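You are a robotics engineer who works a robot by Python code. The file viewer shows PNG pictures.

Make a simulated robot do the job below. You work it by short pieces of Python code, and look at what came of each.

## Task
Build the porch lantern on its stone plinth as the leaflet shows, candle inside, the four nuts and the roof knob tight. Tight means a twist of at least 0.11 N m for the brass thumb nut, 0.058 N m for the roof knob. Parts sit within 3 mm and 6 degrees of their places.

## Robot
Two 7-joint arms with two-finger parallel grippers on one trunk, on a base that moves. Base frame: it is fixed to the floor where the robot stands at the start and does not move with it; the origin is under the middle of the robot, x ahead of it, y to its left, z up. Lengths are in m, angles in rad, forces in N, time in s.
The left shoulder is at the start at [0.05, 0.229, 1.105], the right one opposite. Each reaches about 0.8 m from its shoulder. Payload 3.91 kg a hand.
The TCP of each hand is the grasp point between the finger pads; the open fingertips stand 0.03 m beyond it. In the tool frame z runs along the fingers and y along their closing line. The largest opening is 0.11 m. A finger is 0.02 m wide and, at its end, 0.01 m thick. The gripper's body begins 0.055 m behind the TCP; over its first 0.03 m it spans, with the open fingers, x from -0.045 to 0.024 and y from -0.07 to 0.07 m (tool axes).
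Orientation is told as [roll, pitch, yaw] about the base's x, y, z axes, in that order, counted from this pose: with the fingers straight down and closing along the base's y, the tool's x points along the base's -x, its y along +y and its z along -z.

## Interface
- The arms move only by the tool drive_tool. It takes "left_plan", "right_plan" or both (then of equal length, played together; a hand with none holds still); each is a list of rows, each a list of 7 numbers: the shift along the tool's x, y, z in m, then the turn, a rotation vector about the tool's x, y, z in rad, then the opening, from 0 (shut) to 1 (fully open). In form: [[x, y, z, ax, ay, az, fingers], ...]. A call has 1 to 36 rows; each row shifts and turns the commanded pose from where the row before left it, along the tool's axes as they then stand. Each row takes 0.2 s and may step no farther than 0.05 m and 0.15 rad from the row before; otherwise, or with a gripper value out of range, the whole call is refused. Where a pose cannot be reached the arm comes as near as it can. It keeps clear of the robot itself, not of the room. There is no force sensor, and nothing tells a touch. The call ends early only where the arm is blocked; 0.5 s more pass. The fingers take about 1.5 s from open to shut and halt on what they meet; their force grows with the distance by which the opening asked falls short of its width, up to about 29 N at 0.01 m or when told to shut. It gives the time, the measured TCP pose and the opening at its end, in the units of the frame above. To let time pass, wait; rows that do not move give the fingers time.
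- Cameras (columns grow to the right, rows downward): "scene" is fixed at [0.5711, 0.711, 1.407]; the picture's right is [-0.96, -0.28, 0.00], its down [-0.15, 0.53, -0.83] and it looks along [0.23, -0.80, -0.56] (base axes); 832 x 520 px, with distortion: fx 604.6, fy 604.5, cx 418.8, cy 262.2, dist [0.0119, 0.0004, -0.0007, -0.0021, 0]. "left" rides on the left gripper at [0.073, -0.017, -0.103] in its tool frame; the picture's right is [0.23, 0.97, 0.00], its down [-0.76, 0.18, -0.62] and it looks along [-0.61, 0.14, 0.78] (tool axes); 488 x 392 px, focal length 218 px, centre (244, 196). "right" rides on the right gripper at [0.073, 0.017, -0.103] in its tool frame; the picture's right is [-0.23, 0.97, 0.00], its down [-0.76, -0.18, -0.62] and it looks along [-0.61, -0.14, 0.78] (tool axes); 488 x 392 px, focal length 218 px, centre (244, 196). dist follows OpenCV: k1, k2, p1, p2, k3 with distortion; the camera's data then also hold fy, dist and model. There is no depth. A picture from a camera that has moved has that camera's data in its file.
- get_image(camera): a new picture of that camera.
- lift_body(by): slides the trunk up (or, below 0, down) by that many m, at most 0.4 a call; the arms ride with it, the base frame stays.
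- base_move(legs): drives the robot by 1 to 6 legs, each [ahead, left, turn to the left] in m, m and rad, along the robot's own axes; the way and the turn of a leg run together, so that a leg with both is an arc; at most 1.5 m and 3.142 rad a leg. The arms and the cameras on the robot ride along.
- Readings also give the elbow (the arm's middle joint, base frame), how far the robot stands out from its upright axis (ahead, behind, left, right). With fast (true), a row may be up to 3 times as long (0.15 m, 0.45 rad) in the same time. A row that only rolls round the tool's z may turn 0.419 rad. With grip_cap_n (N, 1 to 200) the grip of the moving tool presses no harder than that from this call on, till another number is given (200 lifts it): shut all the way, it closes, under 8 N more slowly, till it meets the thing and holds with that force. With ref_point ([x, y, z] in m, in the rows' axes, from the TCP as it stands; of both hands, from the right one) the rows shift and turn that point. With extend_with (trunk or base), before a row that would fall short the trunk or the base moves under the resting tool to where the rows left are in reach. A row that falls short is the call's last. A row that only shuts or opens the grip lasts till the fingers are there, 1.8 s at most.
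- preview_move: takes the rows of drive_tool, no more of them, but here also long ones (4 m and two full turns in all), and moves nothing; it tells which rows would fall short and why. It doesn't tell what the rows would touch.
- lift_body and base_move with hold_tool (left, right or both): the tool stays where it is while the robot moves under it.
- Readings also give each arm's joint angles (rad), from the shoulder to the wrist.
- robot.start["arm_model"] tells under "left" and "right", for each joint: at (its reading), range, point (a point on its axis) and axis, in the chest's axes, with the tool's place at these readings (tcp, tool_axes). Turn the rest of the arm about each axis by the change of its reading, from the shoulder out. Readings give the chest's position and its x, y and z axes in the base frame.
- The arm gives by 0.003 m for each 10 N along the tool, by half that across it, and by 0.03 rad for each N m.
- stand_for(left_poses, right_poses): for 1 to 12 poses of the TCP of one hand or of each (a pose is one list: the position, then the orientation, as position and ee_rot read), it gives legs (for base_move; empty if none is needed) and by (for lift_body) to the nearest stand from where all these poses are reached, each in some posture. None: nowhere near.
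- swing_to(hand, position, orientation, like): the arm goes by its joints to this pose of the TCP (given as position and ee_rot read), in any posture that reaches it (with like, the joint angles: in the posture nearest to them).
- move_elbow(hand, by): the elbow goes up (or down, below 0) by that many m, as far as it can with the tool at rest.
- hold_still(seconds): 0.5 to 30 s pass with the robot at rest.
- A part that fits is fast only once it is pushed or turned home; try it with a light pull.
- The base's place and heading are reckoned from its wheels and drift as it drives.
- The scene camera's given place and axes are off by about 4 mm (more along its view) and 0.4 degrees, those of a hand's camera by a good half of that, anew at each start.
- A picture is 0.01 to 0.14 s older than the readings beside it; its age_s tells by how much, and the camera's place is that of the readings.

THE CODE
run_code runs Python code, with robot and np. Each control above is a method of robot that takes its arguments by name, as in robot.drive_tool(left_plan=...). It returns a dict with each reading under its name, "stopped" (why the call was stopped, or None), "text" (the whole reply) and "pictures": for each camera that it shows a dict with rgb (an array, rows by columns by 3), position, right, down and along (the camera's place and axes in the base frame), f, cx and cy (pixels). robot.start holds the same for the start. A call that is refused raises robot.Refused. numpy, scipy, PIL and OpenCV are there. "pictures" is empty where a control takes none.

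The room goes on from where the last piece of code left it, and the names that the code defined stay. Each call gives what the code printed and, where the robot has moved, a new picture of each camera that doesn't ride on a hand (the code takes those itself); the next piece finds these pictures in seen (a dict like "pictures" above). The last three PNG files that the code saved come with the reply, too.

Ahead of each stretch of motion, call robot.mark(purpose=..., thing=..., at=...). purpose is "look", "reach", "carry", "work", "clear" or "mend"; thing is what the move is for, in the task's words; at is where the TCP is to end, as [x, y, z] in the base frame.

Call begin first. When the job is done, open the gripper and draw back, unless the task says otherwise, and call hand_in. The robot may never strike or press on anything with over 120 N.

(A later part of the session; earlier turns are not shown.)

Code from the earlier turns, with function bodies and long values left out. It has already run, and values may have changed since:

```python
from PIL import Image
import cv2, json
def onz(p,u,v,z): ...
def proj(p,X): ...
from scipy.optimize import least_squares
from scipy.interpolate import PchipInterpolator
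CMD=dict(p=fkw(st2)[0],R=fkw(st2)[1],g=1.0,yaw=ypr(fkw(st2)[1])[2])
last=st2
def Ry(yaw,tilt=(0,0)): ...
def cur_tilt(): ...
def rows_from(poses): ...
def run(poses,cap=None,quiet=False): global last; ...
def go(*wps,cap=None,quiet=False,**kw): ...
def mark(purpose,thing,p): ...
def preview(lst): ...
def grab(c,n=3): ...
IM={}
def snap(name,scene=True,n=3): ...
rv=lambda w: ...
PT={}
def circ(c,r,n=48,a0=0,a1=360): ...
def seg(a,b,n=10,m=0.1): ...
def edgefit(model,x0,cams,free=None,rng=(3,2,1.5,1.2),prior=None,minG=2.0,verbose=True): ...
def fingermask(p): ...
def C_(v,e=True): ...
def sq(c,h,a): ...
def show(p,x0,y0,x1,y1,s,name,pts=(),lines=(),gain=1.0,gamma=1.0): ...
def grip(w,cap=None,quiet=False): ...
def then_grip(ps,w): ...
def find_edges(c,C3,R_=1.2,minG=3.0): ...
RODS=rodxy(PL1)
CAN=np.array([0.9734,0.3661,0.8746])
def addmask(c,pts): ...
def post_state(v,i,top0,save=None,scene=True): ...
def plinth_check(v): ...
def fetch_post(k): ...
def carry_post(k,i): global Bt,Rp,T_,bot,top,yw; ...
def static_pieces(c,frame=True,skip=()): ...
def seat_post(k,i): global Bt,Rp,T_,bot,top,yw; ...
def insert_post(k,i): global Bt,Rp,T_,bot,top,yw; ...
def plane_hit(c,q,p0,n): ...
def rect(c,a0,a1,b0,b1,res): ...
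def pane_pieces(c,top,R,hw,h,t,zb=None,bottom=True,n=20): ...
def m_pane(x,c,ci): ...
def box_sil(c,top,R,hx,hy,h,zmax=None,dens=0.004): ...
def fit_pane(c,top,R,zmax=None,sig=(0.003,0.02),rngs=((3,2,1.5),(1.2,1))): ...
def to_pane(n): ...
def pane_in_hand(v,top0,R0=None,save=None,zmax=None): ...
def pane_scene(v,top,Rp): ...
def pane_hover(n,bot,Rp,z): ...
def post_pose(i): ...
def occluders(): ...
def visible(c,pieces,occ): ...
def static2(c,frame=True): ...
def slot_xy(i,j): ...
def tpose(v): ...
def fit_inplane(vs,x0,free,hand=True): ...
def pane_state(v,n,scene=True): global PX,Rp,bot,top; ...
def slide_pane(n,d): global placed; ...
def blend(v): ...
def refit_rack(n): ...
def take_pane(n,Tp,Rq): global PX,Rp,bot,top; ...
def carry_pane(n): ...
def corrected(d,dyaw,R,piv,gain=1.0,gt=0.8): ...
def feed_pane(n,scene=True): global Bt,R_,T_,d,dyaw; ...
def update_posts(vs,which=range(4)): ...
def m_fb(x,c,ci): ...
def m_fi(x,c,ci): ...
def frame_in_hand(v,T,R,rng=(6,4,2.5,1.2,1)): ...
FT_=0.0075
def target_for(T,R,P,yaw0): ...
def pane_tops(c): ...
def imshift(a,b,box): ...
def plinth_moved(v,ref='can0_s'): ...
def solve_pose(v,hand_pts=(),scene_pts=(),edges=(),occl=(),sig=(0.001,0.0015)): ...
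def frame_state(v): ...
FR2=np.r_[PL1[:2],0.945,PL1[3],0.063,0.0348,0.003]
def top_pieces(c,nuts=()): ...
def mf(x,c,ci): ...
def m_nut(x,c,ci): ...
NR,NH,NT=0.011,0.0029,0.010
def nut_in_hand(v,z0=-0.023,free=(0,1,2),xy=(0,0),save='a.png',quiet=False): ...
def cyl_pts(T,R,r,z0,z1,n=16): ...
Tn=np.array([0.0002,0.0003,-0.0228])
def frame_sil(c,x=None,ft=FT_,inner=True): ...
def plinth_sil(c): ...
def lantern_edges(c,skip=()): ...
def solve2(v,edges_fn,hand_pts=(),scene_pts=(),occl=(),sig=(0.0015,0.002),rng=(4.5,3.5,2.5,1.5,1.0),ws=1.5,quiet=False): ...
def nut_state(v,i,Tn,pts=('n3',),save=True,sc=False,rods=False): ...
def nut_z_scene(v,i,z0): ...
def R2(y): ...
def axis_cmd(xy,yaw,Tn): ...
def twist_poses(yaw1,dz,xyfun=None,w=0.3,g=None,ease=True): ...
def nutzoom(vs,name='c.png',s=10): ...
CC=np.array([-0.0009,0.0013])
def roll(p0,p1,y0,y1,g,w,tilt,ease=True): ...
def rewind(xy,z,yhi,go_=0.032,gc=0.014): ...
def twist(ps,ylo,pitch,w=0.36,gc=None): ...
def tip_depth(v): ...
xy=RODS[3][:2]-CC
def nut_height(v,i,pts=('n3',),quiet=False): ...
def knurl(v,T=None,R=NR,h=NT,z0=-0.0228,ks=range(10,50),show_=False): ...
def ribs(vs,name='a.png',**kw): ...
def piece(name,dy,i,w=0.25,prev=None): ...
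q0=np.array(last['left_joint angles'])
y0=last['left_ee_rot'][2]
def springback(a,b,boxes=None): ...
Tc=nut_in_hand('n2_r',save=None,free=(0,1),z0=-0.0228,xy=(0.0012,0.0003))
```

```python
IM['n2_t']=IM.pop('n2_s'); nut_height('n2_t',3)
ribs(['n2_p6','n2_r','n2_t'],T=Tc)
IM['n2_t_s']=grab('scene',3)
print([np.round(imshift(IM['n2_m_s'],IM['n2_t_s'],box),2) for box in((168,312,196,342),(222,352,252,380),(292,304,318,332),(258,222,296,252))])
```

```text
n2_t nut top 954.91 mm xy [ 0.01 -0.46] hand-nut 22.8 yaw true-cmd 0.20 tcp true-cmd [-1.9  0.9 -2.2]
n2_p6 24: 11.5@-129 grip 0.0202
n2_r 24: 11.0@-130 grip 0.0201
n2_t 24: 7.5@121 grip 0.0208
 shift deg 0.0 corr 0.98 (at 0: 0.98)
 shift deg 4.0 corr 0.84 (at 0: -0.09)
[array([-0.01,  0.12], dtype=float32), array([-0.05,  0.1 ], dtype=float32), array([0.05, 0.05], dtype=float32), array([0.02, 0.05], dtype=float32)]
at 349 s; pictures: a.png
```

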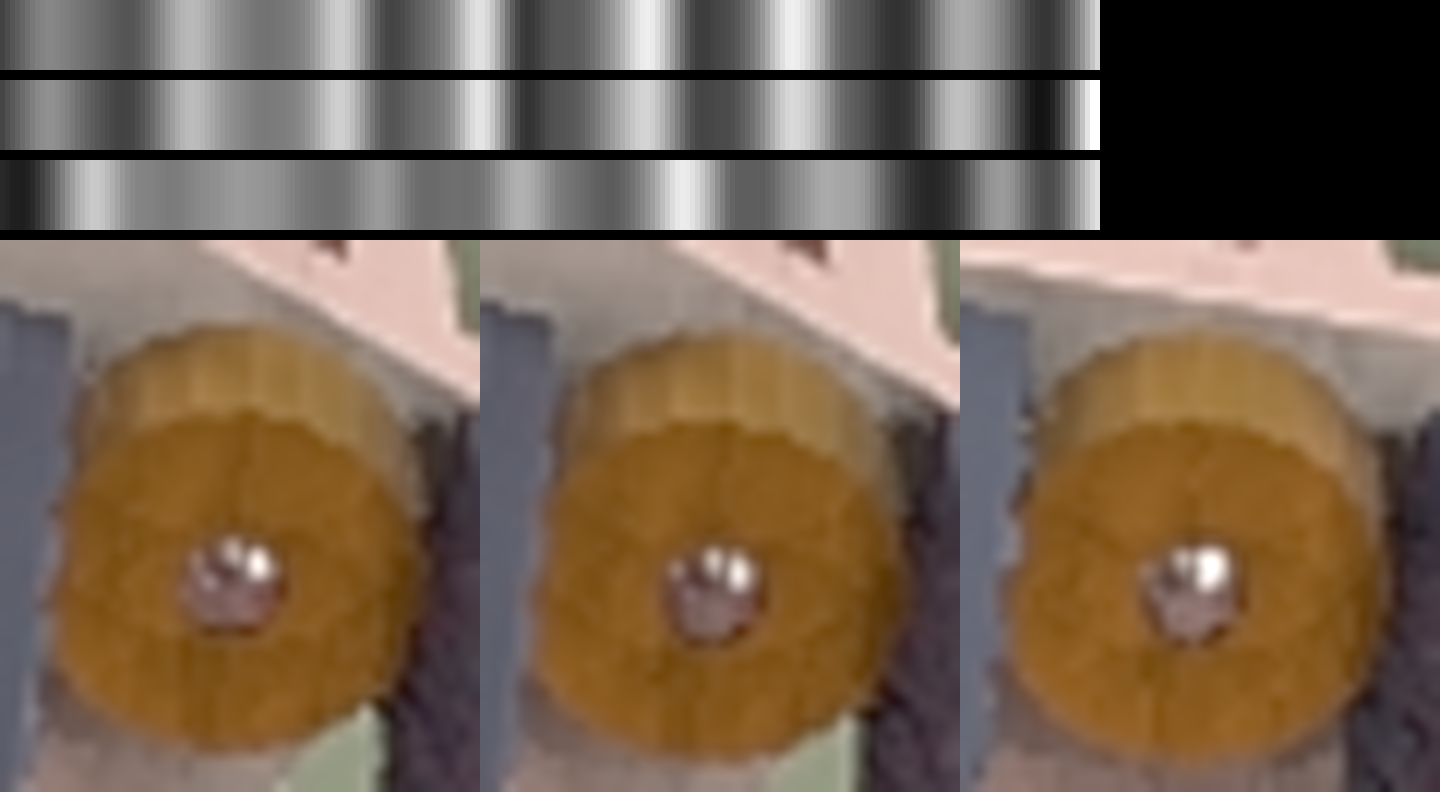

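```python
DONE_N=[3]; NZ={3:0.9549}
def cambox(v,hw=0.021,hh=0.021,z0=-0.023,z1=0.0,ox=0.0):
    c=C_(v); P=c['position']; r,dn,al=c['right'],c['down'],c['along']
    V=np.array([P+r*(a*hw+ox)+dn*b*hh+al*z for z in(z0,z1) for a,b in((1,1),(1,-1),(-1,-1),(-1,1))])
    L=[V[[0,1,2,3,0]],V[[4,5,6,7,4]]]+[V[[k,k+4]] for k in range(4)]
    tp,Rw=tpose(v); return L,np.hypot(*(V-tp)[:,:2].T).max()
out=[]
for v in('n2_a','n2_b','n2_d','n2_j'):
    blend(v); L,rm=cambox(v); cs=C_(v+'_s'); q=proj(cs,C_(v)['position']); print(v,rm)
    out.append(np.vstack([show(cs,q[0]-35,q[1]-35,q[0]+35,q[1]+35,5,None,lines=L,gamma=0.6),show(cs,q[0]-35,q[1]-35,q[0]+35,q[1]+35,5,None,gamma=0.6)]))
Image.fromarray(np.hstack(out)).save('a.png')
cs=C_('n2_b_s'); c=C_('n2_d')
wl=lambda u:np.array([[u,vv,0.7785] for vv in np.linspace(0.15,0.6,20)])
A=show(cs,60,230,330,400,4,'b.png',lines=[wl(1.13),(wl(1.14),1),(wl(1.15),2)])
A=show(c,250,100,488,260,4,'c.png',lines=[wl(1.13),(wl(1.14),1),(wl(1.15),2)])
```

```text
n2_a 0.10680992779625129
n2_b 0.1068727752254696
n2_d 0.1070291289019605
n2_j 0.10666436505857796
at 349 s; pictures: a.png, b.png, c.png
```

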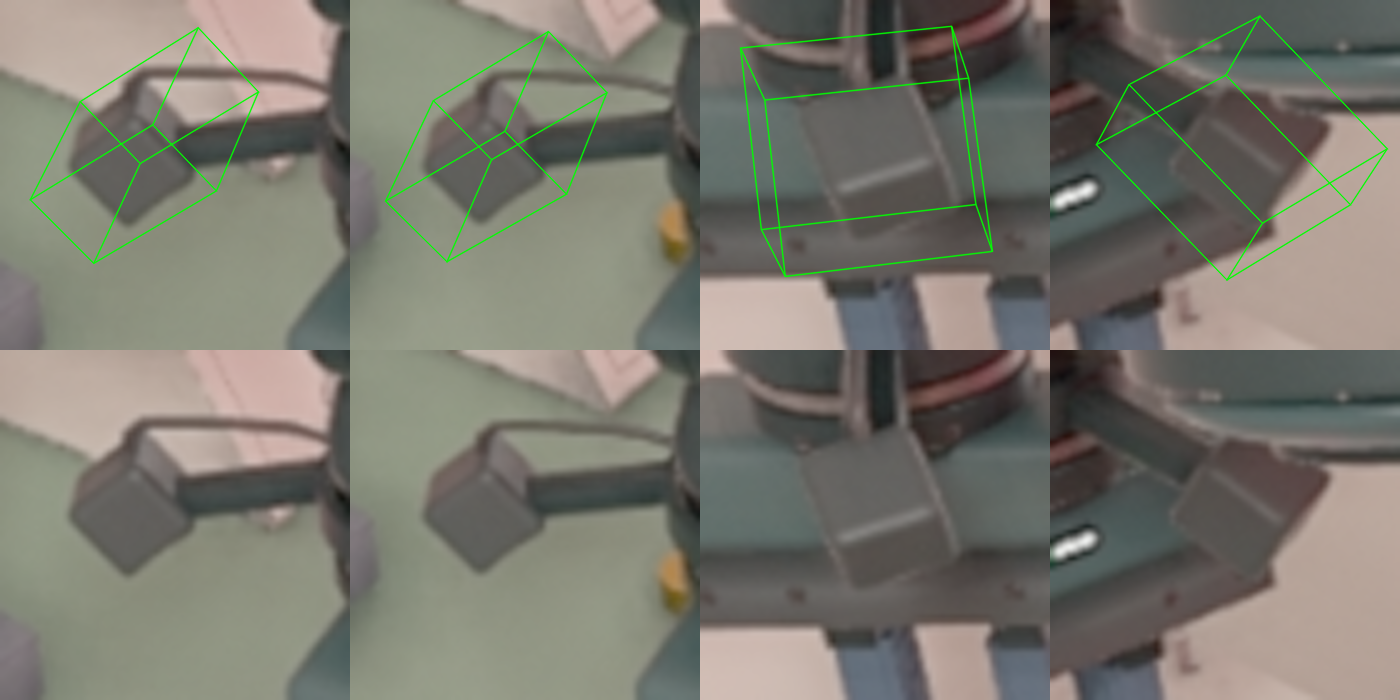

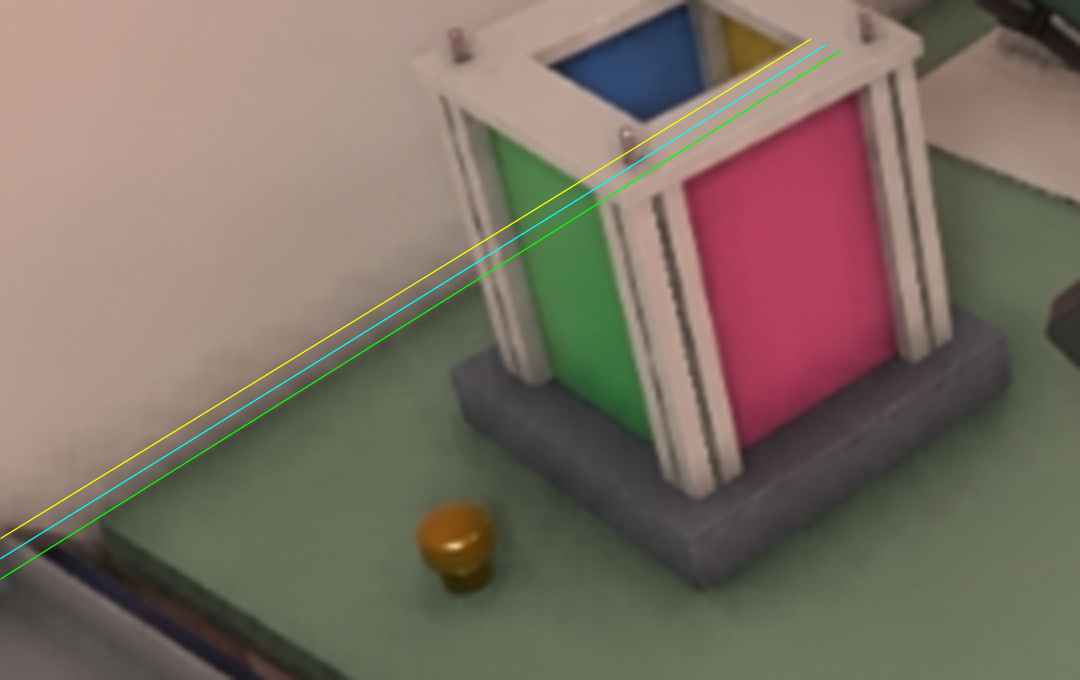

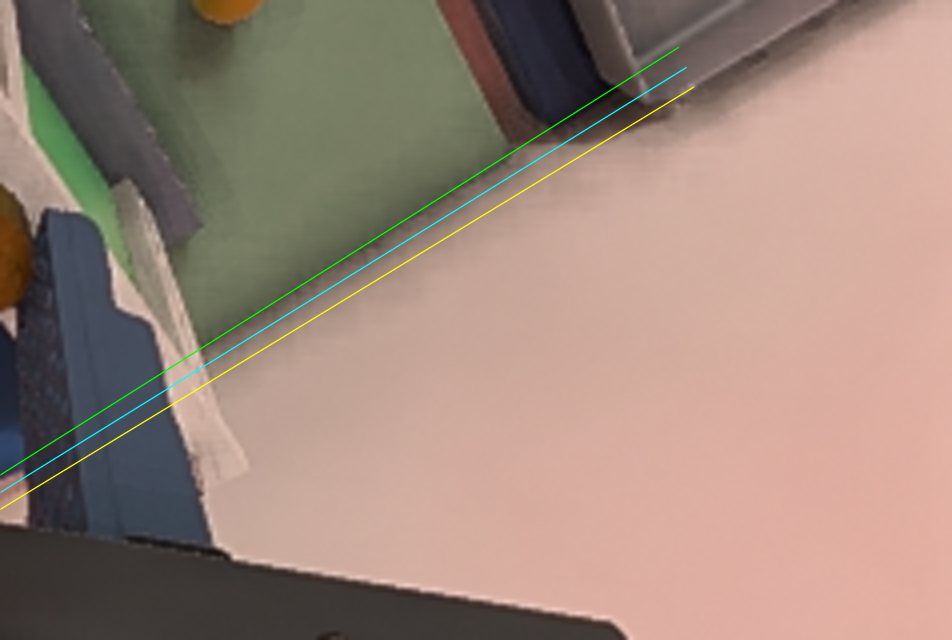

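```python
out=[]
for v in('n2_a','n2_b','n2_d','n2_j'):
    blend(v); L,rm=cambox(v,0.0115,0.0115,-0.021,0.001); cs=C_(v+'_s'); q=proj(cs,C_(v)['position']); print(v,rm)
    out.append(show(cs,q[0]-25,q[1]-25,q[0]+25,q[1]+25,7,None,lines=L,gamma=0.6))
Image.fromarray(np.hstack(out)).save('a.png')
print([k for k in IM])
out=[]
for v in('n2_j','n2_d'):
    blend(v); c=C_(v); wl0=lambda u,z:np.array([[u,vv,z] for vv in np.linspace(0.3,1.6,40)])
    q=proj(c,[1.135,0.58,0.78])
    out.append(show(c,q[0]-40,q[1]-45,q[0]+40,q[1]+25,9,None,lines=[wl0(1.13,0.0),(wl0(1.15,0),1),(wl0(1.17,0),2)],gamma=0.7))
Image.fromarray(np.hstack(out)).save('b.png')
cs=C_('S0'); wl1=lambda u,z:np.array([[u,vv,z] for vv in np.linspace(-1.5,0.3,40)])
show(cs,380,60,832,400,3,'c.png',lines=[wl1(1.13,0),(wl1(1.15,0),1),(wl1(1.17,0),2)])
```

```text
n2_a 0.0966004906777357
n2_b 0.09666853040390284
n2_d 0.09682602018497528
n2_j 0.09642684343211072
['rack0', 'rack0_s', 'rack0_r', 'S0', 'mid1', 'mid1_s', 'cup0', 'cup0_s', 'cup1', 'cup1_s', 'cup2', 'cup3', 'cup3_s', 'cup4', 'cup4_s', 'cup5', 'cup5_s', 'drag1', 'drag1_s', 'drag2', 'drag2_s', 'drag3', 'drag3_s', 'pl1a', 'pl1a_s', 'can0', 'can0_s', 'can1', 'can2', 'can2_s', 'can3', 'can3_s', 'can4', 'can4_s', 'p1a', 'p1a_s', 'p1b', 'p1c', 'p1c_s', 'p1d', 'p1d_s', 'p1e', 'p1e_s', 'p1f', 'p1f_s', 'p1g', 'p1g_s', 'p1h', 'p1h_s', 'p2a', 'p2b', 'p2c', 'p2d', 'p2d_s', 'p2e', 'p2e_s', 'p2f', 'p2f_s', 'p2g', 'p2g_s', 'p2h', 'p2h_s', 'p3a', 'p3b', 'p3c', 'p3d', 'p3d_s', 'p3e', 'p3e_s', 'p3f', 'p3f_s', 'p3g', 'p3g_s', 'p3h', 'p3h_s', 'p4a', 'p4b', 'p4c', 'p4d', 'p4d_s', 'p4e', 'p4e_s', 'p4f', 'p4f_s', 'p4g', 'p4g_s', 'p4h', 'p4h_s', 'blue_a', 'blue_b', 'blue_b_s', 'blue_c', 'blue_c_s', 'blue_d', 'blue_d_s', 'blue_e', 'blue_e_s', 'blue_f', 'blue_f_s', 'blue_g', 'blue_g_s',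 'pink_a', 'pink_c', 'pink_c_s', 'pink_d', 'pink_d_s', 'pink_e', 'pink_e_s', 'pink_f', 'pink_f_s', 'pink_g', 'pink_g_s', 'green_a', 'green_c', 'green_c_s', 'green_d', 'green_d_s', 'green_e', 'green_e_s', 'green_f', 'green_f_s', 'green_g', 'green_g_s', 'yellow_a', 'yellow_c', 'yellow_c_s', 'yellow_d', 'yellow_d_s', 'yellow_e', 'yellow_e_s', 'yellow_f', 'yellow_f_s', 'yellow_g', 'yellow_g_s', 'fr_a', 'fr_a_s', 'fr_b', 'fr_c', 'fr_c_s', 'fr_d', 'fr_d_s', 'fr_e', 'fr_e_s', 'fr_f', 'fr_f_s', 'fr_g', 'fr_g_s', 'fr_h', 'fr_h_s', 'n2_a', 'n2_a_s', 'n2_b', 'n2_b_s', 'n2_c', 'n2_c_s', 'n2_d', 'n2_d_s', 'n2_e', 'n2_e_s', 'n2_f', 'n2_f_s', 'n2_g', 'n2_g_s', 'n2_h', 'n2_h_s', 'n2_i', 'n2_i_s', 'n2_j', 'n2_j_s', 'n2_k', 'n2_k_s', 'n2_l', 'n2_l_s', 'n2_m', 'n2_m_s', 'n2_n', 'n2_n_s', 'n2_o', 'n2_p0', 'n2_p1', 'n2_p2', 'n2_p3', 'n2_p4', 'n2_p5', 'n2_p6', 'n2_q', 'n2_q_s', 'n2_r', 'n2_t', 'n2_t_s']
at 349 s; pictures: a.png, b.png, c.png
```

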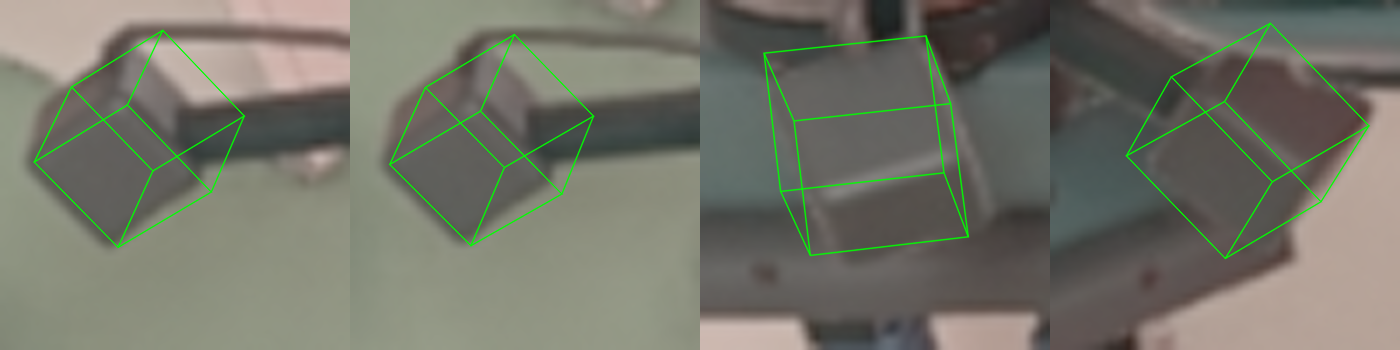

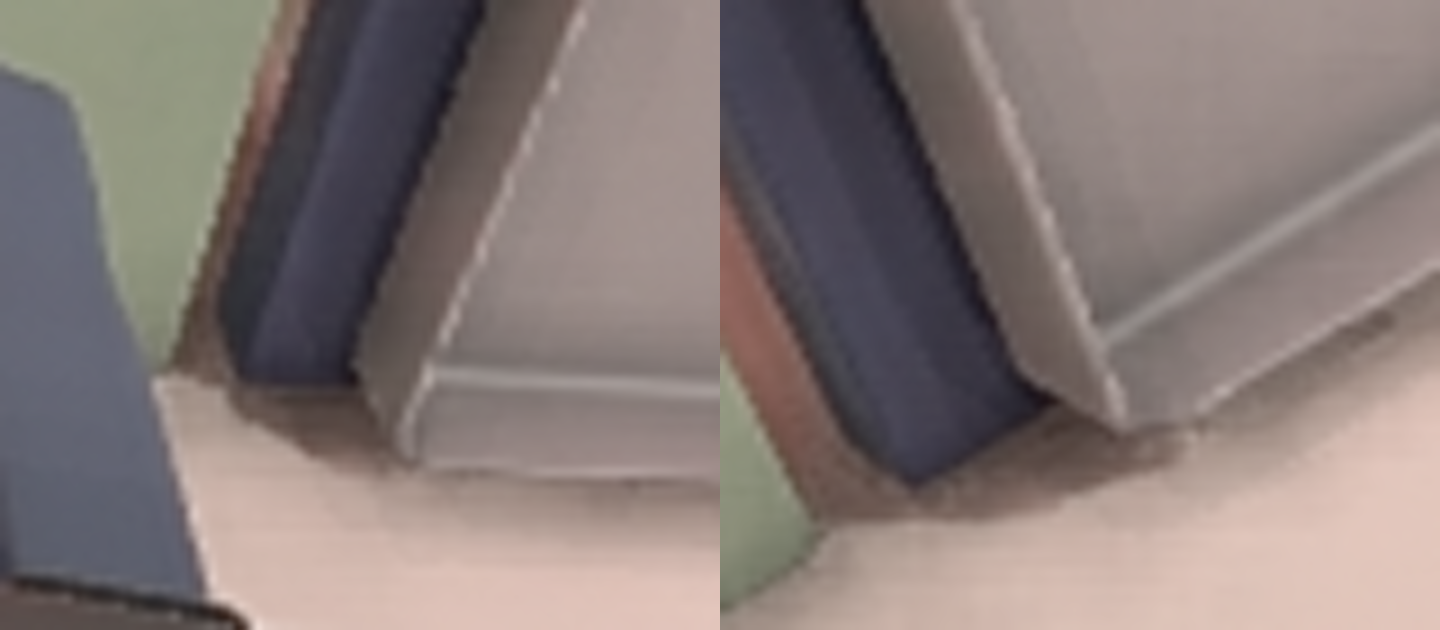

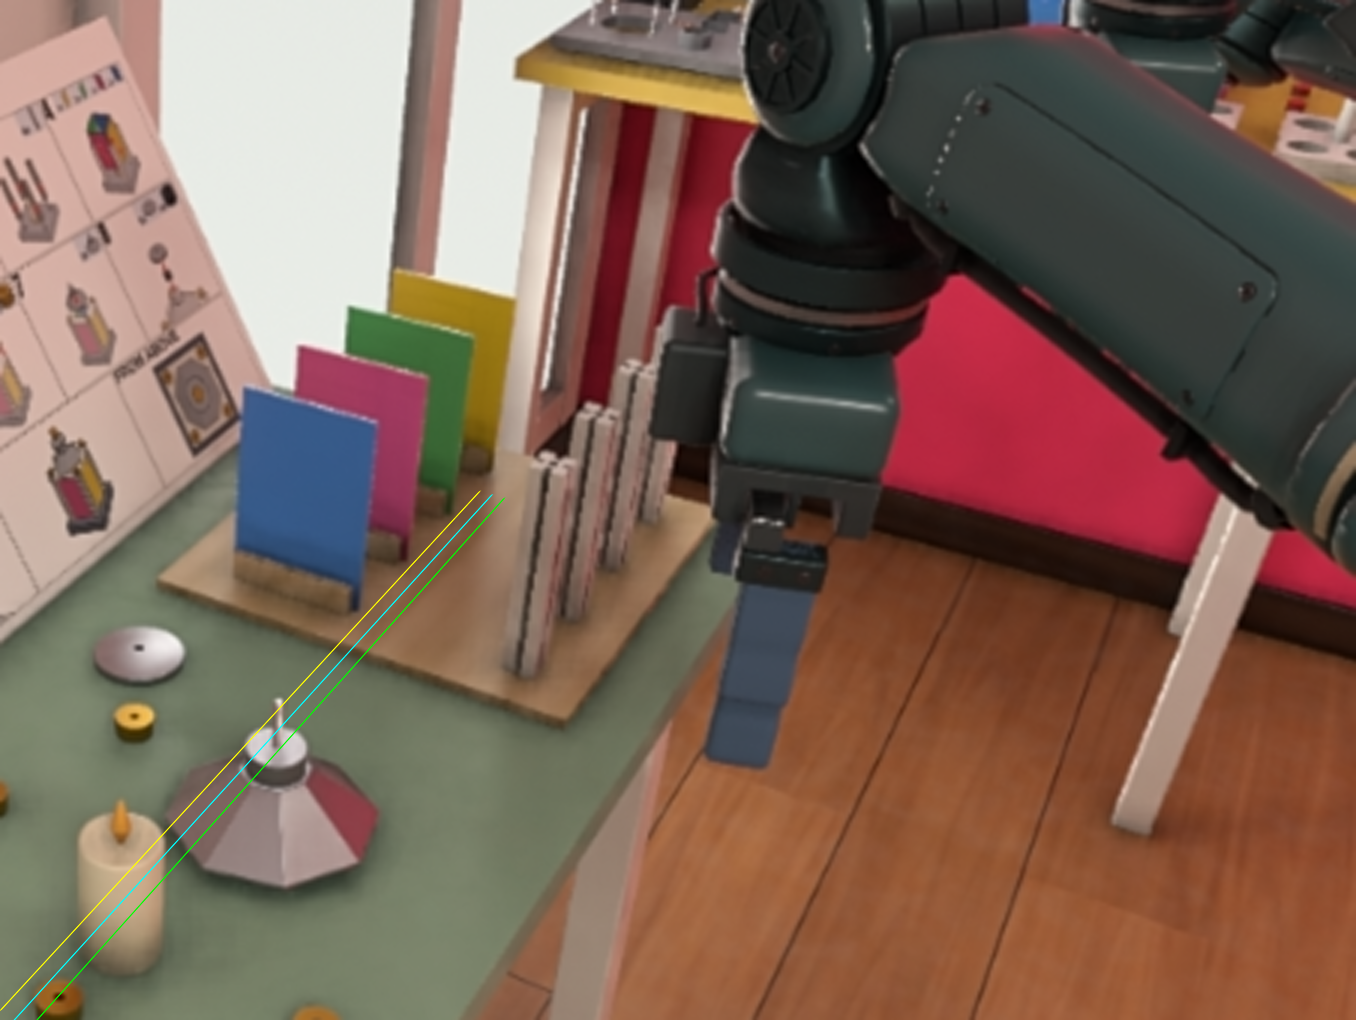

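```python
def path(wps,v=0.04,w=0.135,ease=True,nmin=1):
    """wps: dicts with p,yaw,g(opening in m),tilt ; smooth monotone spline through them"""
    K=[np.r_[CMD['p'],CMD['yaw'],cur_tilt(),CMD['g']]]; vs=[]
    for d in wps:
        k=K[-1].copy()
        if 'p' in d: k[:3]=d['p']
        if 'dp' in d: k[:3]+=d['dp']
        if 'yaw' in d: k[3]=d['yaw']
        if 'tilt' in d: k[4:6]=d['tilt']
        if 'g' in d: k[6]=min(1,d['g']/0.11)
        K.append(k); vs.append(d.get('v',v))
    K=np.array(K); D=np.diff(K,axis=0); lim=0.149 if (w<0.15 or np.abs(D[:,4:6]).max()>1e-9) else 0.40
    seg=np.maximum.reduce([np.linalg.norm(D[:,:3],axis=1)/np.array(vs),np.radians(np.linalg.norm(D[:,3:6],axis=1))/w,np.abs(D[:,6])*5,np.full(len(D),0.05)])
    s=np.r_[0,np.cumsum(seg)]; f=PchipInterpolator(s,K) if len(K)>2 else (lambda t:K[0]+np.outer(t/s[-1],K[1]-K[0]))
    n=max(nmin,int(np.ceil(s[-1]))+(1 if ease and s[-1]>2 else 0))
    while True:
        wt=np.ones(n)
        if ease and n>3: wt[0]=0.55; wt[-1]=0.45
        t=np.cumsum(wt)/wt.sum()*s[-1]; Q=f(t)
        poses=[(k[:3].copy(),Ry(k[3],k[4:6]),float(np.clip(k[6],0,1)),k[3]) for k in Q]
        r=np.array(rows_from(poses))
        if np.linalg.norm(r[:,:3],axis=1).max()<0.0495 and np.linalg.norm(r[:,3:6],axis=1).max()<lim: return poses
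        n+=1
def go_fast(*wps,**kw):
    try: return go(*wps,w=0.25,**kw)
    except robot.Refused as e:
        print('refused:',str(e)[:200]); return go(*wps,**kw)
n3=PT['n3']
preview([(0.93,0.42,1.005,0),(0.85,0.31,1.0,70),(n3[0],n3[1],0.85,130),(n3[0],n3[1],0.811,130),(0.83,0.27,0.98,180),(0.95,0.30,1.02,260),(RODS[1][0],RODS[1][1],1.0,295),(RODS[1][0],RODS[1][1],0.98,295),(RODS[1][0],RODS[1][1],0.98,140),(RODS[1][0],RODS[1][1],0.98,-10)])
mark('clear','brass thumb nut',[0.927,0.416,1.003])
grip(0.036,quiet=True)
mark('reach','brass thumb nut',[n3[0],n3[1],0.811])
go_fast(dict(dp=[-0.001,-0.001,0.018],yaw=-5,v=0.01),dict(p=[0.86,0.335,1.005],yaw=55),dict(p=[0.815,0.27,0.93],yaw=105),dict(p=[n3[0]-CC[0],n3[1]-CC[1],0.845],yaw=130,g=0.04,v=0.025),v=0.035)
snap('n3_a'); blend('n3_a'); c=C_('n3_a')
def nut_on_table(v,P):
    blend(v); c=C_(v); tp,Rw=tpose(v)
    x=edgefit(m_nut,np.r_[P,NR,NH,NT],[c],free=[0,1],rng=(5,3,2,1.2,1))
    l=Rw.T@(x[:3]-tp); print('nut - PT',np.round((x[:3]-P)*1000,1),'in hand',np.round(l*1000,1))
    show(c,60,0,460,240,3,'a.png',lines=m_nut(x,c,0)); return x[:3],l,Rw
X,l,Rw=nut_on_table('n3_a',n3)
```

```text
every row is in reach
refused: row 4 steps farther than a row can; nothing moved
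t354.9 cmd [0.8046 0.2514 0.845 ] yaw 130.0 | fk-cmd mm [-0.2  0.2 -2.4] rot [0.01 0.   0.03] | read-cmd [ 0.3  1.5 -1.1] | grip 0.0399 zc 1.23 q [ 1.06  1.58 -1.74  1.94 -1.84  0.94  0.43]
fit [0.8029 0.2517 0.7888 0.011  0.0029 0.01  ] n,med [(64, 0.23)]
nut - PT [-0.8 -1.   0. ] in hand [  1.1   0.9 -55.2]
at 355 s; pictures: scene, a.png
```

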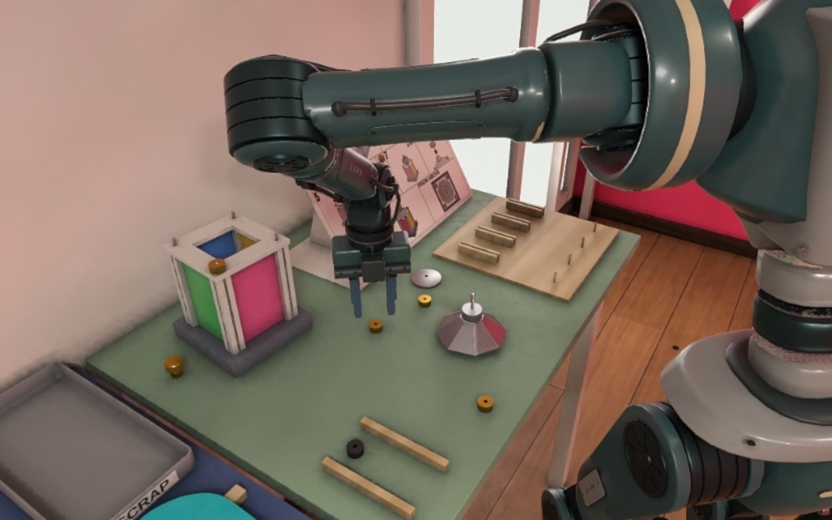

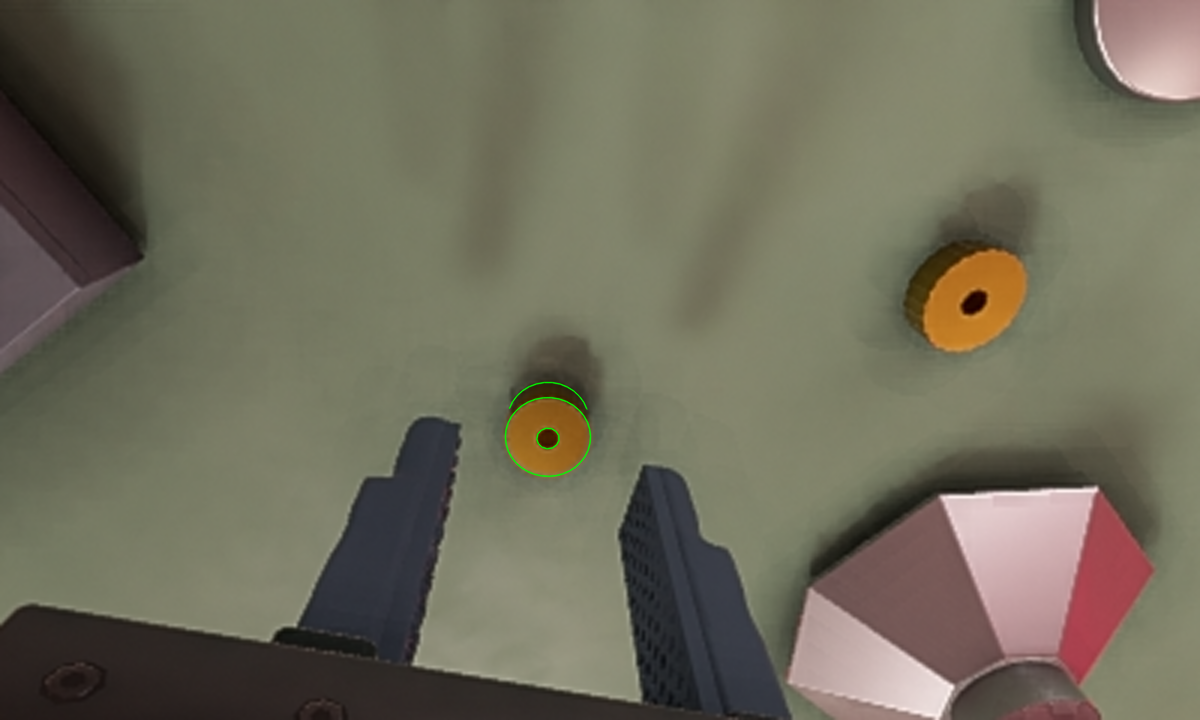

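```python
def take_nut(nm,l,Rw,z=0.8112,gc=0.0115,aim=(0.0012,0.0002)):
    dxy=Rw@np.r_[l[:2]-aim,0]
    run(then_grip(path([dict(p=[CMD['p'][0]+dxy[0],CMD['p'][1]+dxy[1],z],g=0.034,v=0.006)]),gc))
    snap(nm,scene=False); T=nut_in_hand(nm,save='c.png',xy=aim); print('nut in hand',np.round(T*1000,2)); return T
T=take_nut('n3_c',l,Rw)
assert 0.0185<last['left_grip_width']<0.022 and abs(T[0]-0.0012)<0.003
r1=RODS[1]; xy=r1[:2]-CC
mark('carry','brass thumb nut',[r1[0],r1[1],0.983])
go(dict(dp=[0.002,0.001,0.03],yaw=135,v=0.015),dict(p=[0.845,0.267,0.992],yaw=195),dict(p=[0.97,0.303,1.02],yaw=268),dict(p=[xy[0],xy[1],1.003],yaw=295,v=0.01),v=0.035)
snap('n3_d'); T2=nut_in_hand('n3_d',save=None,xy=T[:2]); print(T2*1000)
Tn=nut_in_hand('n3_d',save=None,xy=T[:2],free=(0,1),z0=-0.0225); print(Tn*1000)
d,B,Rw=nut_state('n3_d',1,Tn,pts=('n4','n1','sp'),sc=False)
```

```text
t357.3 cmd [0.8042 0.2508 0.8112] yaw 130.0 | fk-cmd mm [-0.9 -0.3 -1.4] rot [ 0.05 -0.04  0.09] | read-cmd [-0.5 -0.8 -1.2] | grip 0.0196 zc 1.23 q [ 1.    1.49 -1.79  1.85 -1.89  0.84  0.47]
fit [ 0.0043  0.0005 -0.0247  0.011   0.0029  0.01  ] n,med [(37, 0.17)]
nut in hand [  4.29   0.53 -24.7 ]
Traceback (most recent call last):
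  File "code117", line 6, in <module>
    assert 0.0185<last['left_grip_width']<0.022 and abs(T[0]-0.0012)<0.003
           ^^^^^^^^^^^^^^^^^^^^^^^^^^^^^^^^^^^^^^^^^^^^^^^^^^^^^^^^^^^^^^^
AssertionError
at 357 s; pictures: scene, c.png
```

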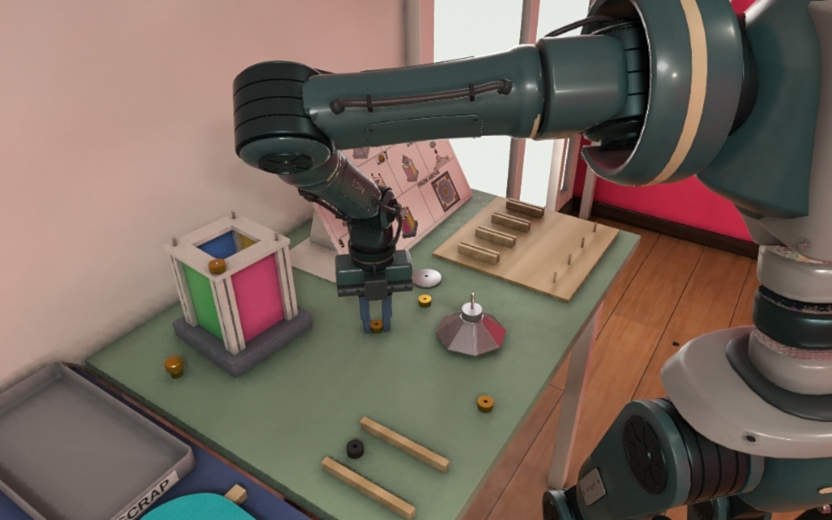

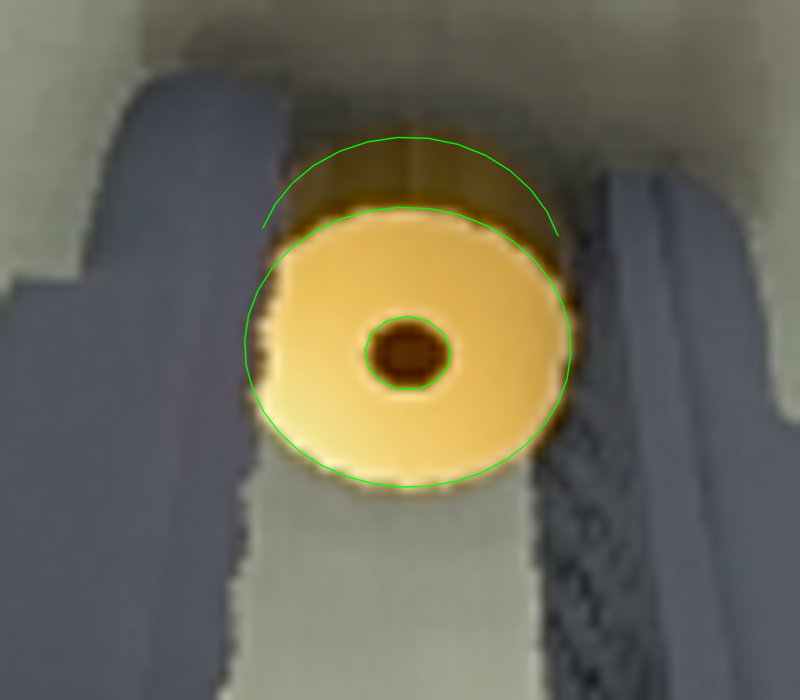

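```python
Tn=nut_in_hand('n3_c',save=None,xy=(0.0026,0.0003),free=(0,1),z0=-0.0217); print(Tn*1000)
r1=RODS[1]; xy=axis_cmd(r1,295,Tn)
mark('carry','brass thumb nut',[r1[0],r1[1],0.983])
go(dict(dp=[0.002,0.001,0.03],yaw=135,v=0.015),dict(p=[0.845,0.267,0.992],yaw=195),dict(p=[0.97,0.303,1.02],yaw=268),dict(p=[xy[0],xy[1],1.003],yaw=295,v=0.01),v=0.035)
snap('n3_d'); T2=nut_in_hand('n3_d',save=None,xy=Tn[:2]); print(T2*1000)
Tn=nut_in_hand('n3_d',save=None,xy=Tn[:2],free=(0,1),z0=-0.0217); print(Tn*1000)
d,B,Rw=nut_state('n3_d',1,Tn,pts=('n4','n1','sp'),sc=False)
```

```text
fit [ 0.0023  0.0002 -0.0217  0.011   0.0029  0.01  ] n,med [(42, 0.28)]
[  2.3136   0.1581 -21.7   ]
t363.4 cmd [1.0185 0.3115 1.003 ] yaw 295.0 | fk-cmd mm [ 0.2  1.3 -1.1] rot [ 0.01 -0.1   0.09] | read-cmd [-0.3  1.9 -1.4] | grip 0.0196 zc 1.23 q [ 1.24  1.45 -1.33  1.11 -1.57  1.48  2.52]
fit [ 0.0057  0.0009 -0.027   0.011   0.0029  0.01  ] n,med [(33, 0.12)]
[  5.701    0.8729 -27.0294]
fit [ 0.0021  0.0002 -0.0217  0.011   0.0029  0.01  ] n,med [(36, 0.27)]
[  2.1475   0.1734 -21.7   ]
 hand pts [-0.01 -0.  ] scene pts [] edges 67 0.21
 true-cmd [-0.7  1.  -3.6] [-0.   -0.05 -0.  ]
nut bottom off [ 0.7 -1.2] above tip 10.7 mm above frame 23.1 tilt [-0.   0.2]
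at 363 s; pictures: scene, a.png, b.png
```

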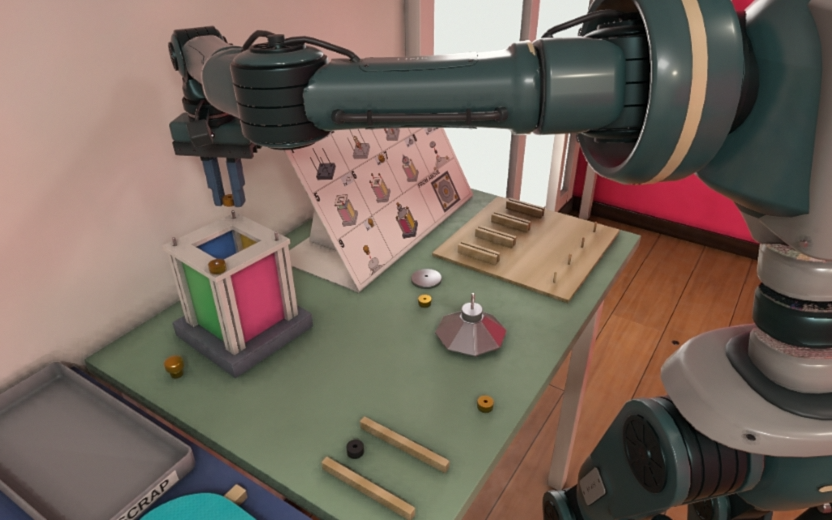

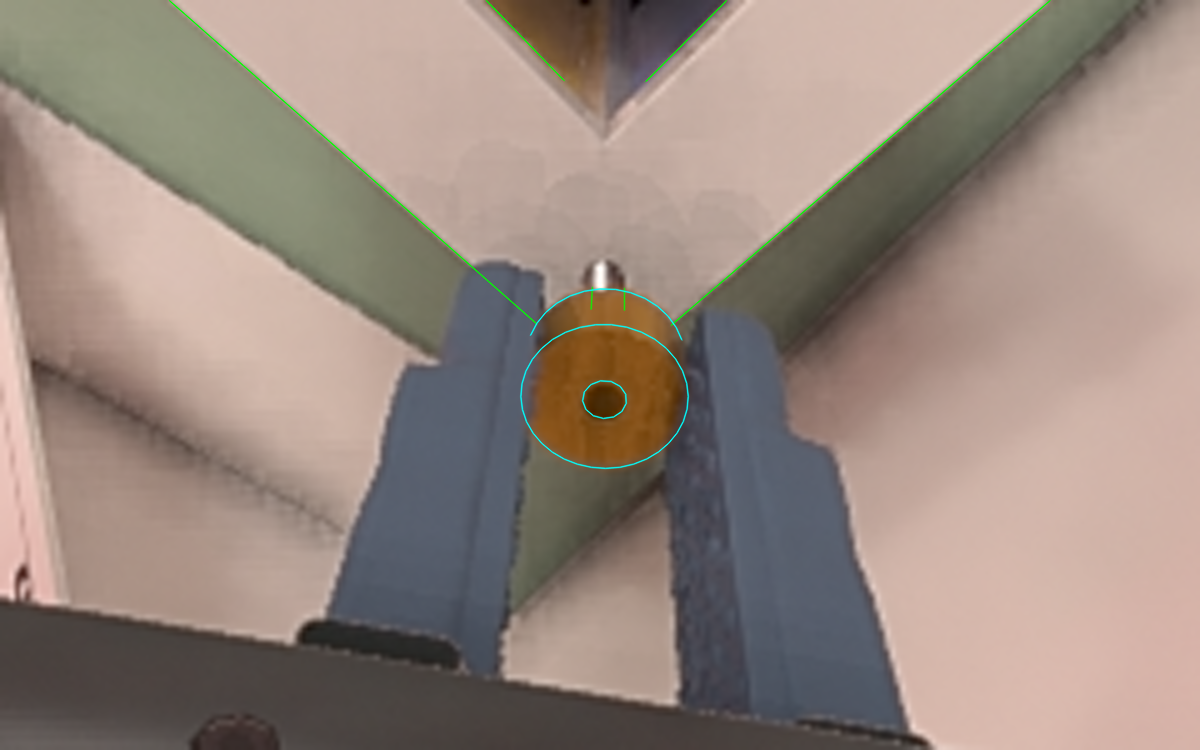

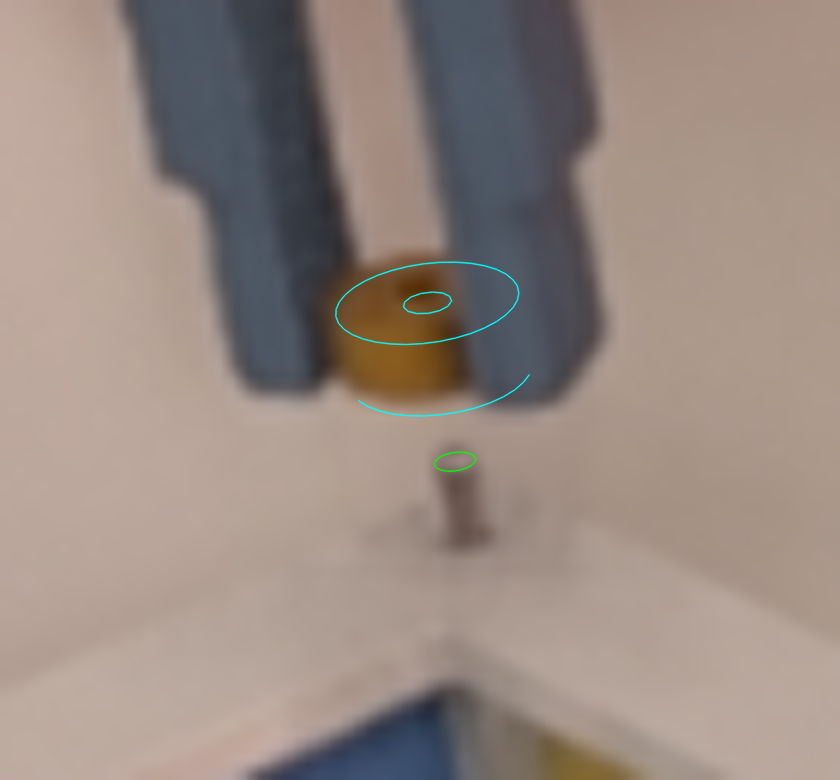

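```python
c=C_('n3_d'); P=np.r_[RODS[1][:2],FR2[2]]; q=proj(c,P)
hole=[k for k in sq(FR2[:3],0.05,FR2[3])[:4] if np.linalg.norm(np.array(k)-P)<0.005][0]
print(np.round((np.array(hole)-P)*1000,2))
A=show(c,q[0]-12,q[1]-10,q[0]+12,q[1]+12,28,None,lines=[circ(P,0.0025,30),(circ(np.array(hole),0.0031,30),1),(np.array([P,P+[0,0,0.012]]),2)])
B_=show(c,q[0]-12,q[1]-10,q[0]+12,q[1]+12,28,None)
Image.fromarray(np.hstack([A,B_])).save('a.png')
show(c,0,0,488,260,3,'b.png',lines=lantern_edges(c))
cs=C_('n3_d_s')
print('scene shift of frame since fr_h: ',[np.round(imshift(IM['n2_b_s'],IM['n3_a_s'],box),2) for box in((258,222,296,252),(160,232,190,262),(200,225,260,262),(225,208,243,224))])
```

```text
[-0.53 -0.48  0.  ]
scene shift of frame since fr_h:  [array([-0.1 ,  0.16], dtype=float32), array([-0.11,  0.44], dtype=float32), array([-0.55,  0.24], dtype=float32), array([-0.39,  0.61], dtype=float32)]
at 363 s; pictures: a.png, b.png
```

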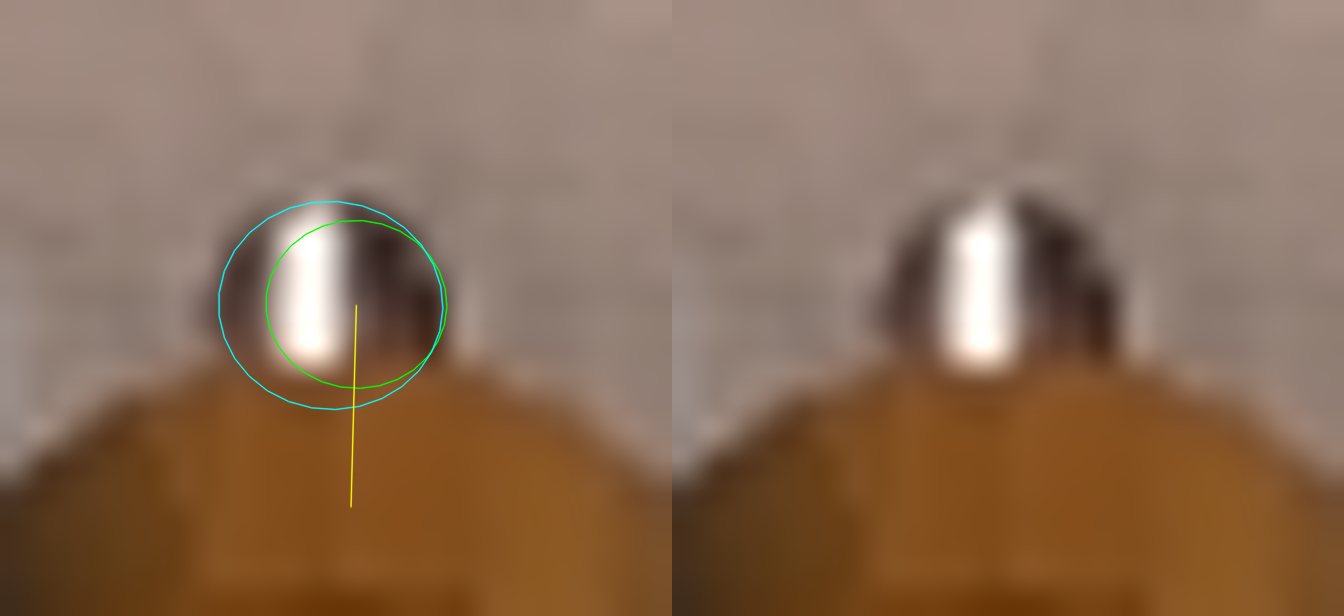

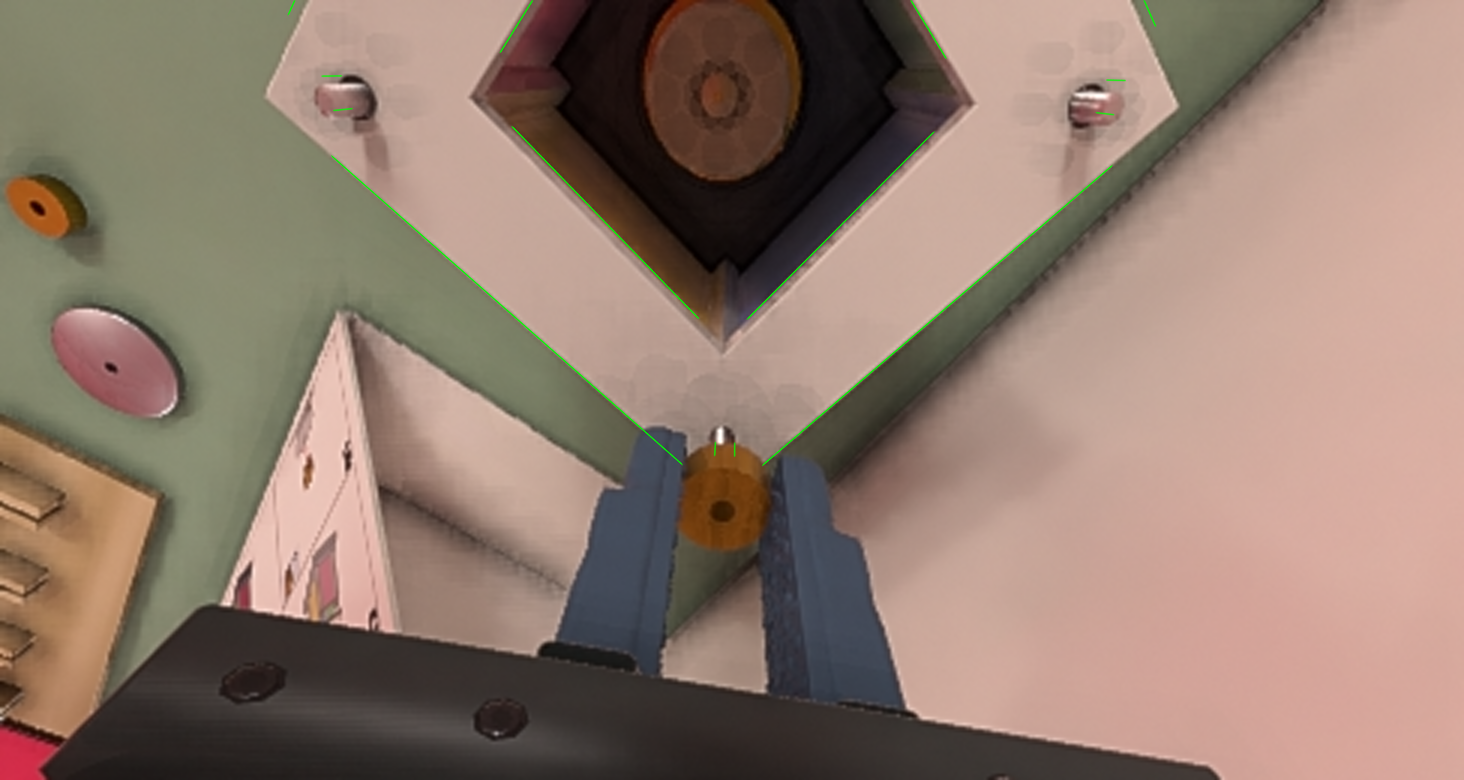

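```python
def frame_sil(c,x=None,ft=FT_,inner=True,n=(22,12),m=.06):
    x=FR2 if x is None else x; L=[]; cp=c['position']
    so=sq(x[:3],x[4],x[3]); si=sq(x[:3],x[5],x[3])
    for j in range(4):
        for S,sg,nn in((so,1,n[0]),(si,-1,n[1])):
            if sg<0 and not inner: continue
            m_=(np.array(S[j])+np.array(S[j+1]))/2; nrm=(m_-x[:3])*sg; nrm[2]=0; nrm/=np.linalg.norm(nrm)
            s=seg(S[j],S[j+1],nn,m)
            if (cp-m_)@nrm>0.0 and sg>0: s=s-[0,0,ft]
            L.append(s)
    return L
v='n3_d'; blend(v); c=C_(v); tp,Rw=tpose(v); addmask(c,cyl_pts(tp+Rw@Tn,Rw,NR+0.0015,0.001,-NT-0.001))
for k in frame_sil(c):
    ok,E,N=find_edges(c,k,3.5); r=((E-proj(c,k))*N).sum(1); print(np.round(proj(c,k)[ok].mean(0)) if ok.any() else None,np.round(N.mean(0),1),np.round(r[ok],1))
show(c,60,0,420,200,4,'a.png',lines=frame_sil(c)+[circ(CAN,0.02,30)]+[circ(np.r_[RODS[i][:2],FR2[2]],0.0025,20) for i in range(4)],pts=[PT['n4'],PT['cap']])
```

```text
[385.  15.] [ 0.9 -0.4] [-1.9 -2. ]
[315.  15.] [ 0.9 -0.5] [-1.9 -2.1 -2.2]
[94. 11.] [-0.9 -0.4] [-3.2 -2.9]
[165.  12.] [-0.9 -0.5] [-2.8 -2.8 -2.8]
[158.  91.] [-0.7  0.7] [2.6 2.5 2.4 2.6 2.4 2.3 2.1 2.3 2.2 2.2 2.  2.1 2.1 2.  1.9 2.  2. ]
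[201.  75.] [-0.7  0.7] [ 2.4  2.3 -0.7 -0.7 -0.7 -0.8 -0.9 -0.8 -0.6 -1.   1.9  1.8]
[312. 101.] [0.7 0.8] [2.5 2.3 2.5 2.5 2.5 2.6 2.6 2.7 2.6 2.6 2.6 2.7 2.7 2.7 2.7 2.8 2.8 3.  2.8 2.9]
[279.  76.] [0.7 0.7] [ 0.1  2.4  2.5  0.   2.5  0.2  0.  -0.   0.2  0.1  0.2  3. ]
at 363 s; pictures: a.png
```

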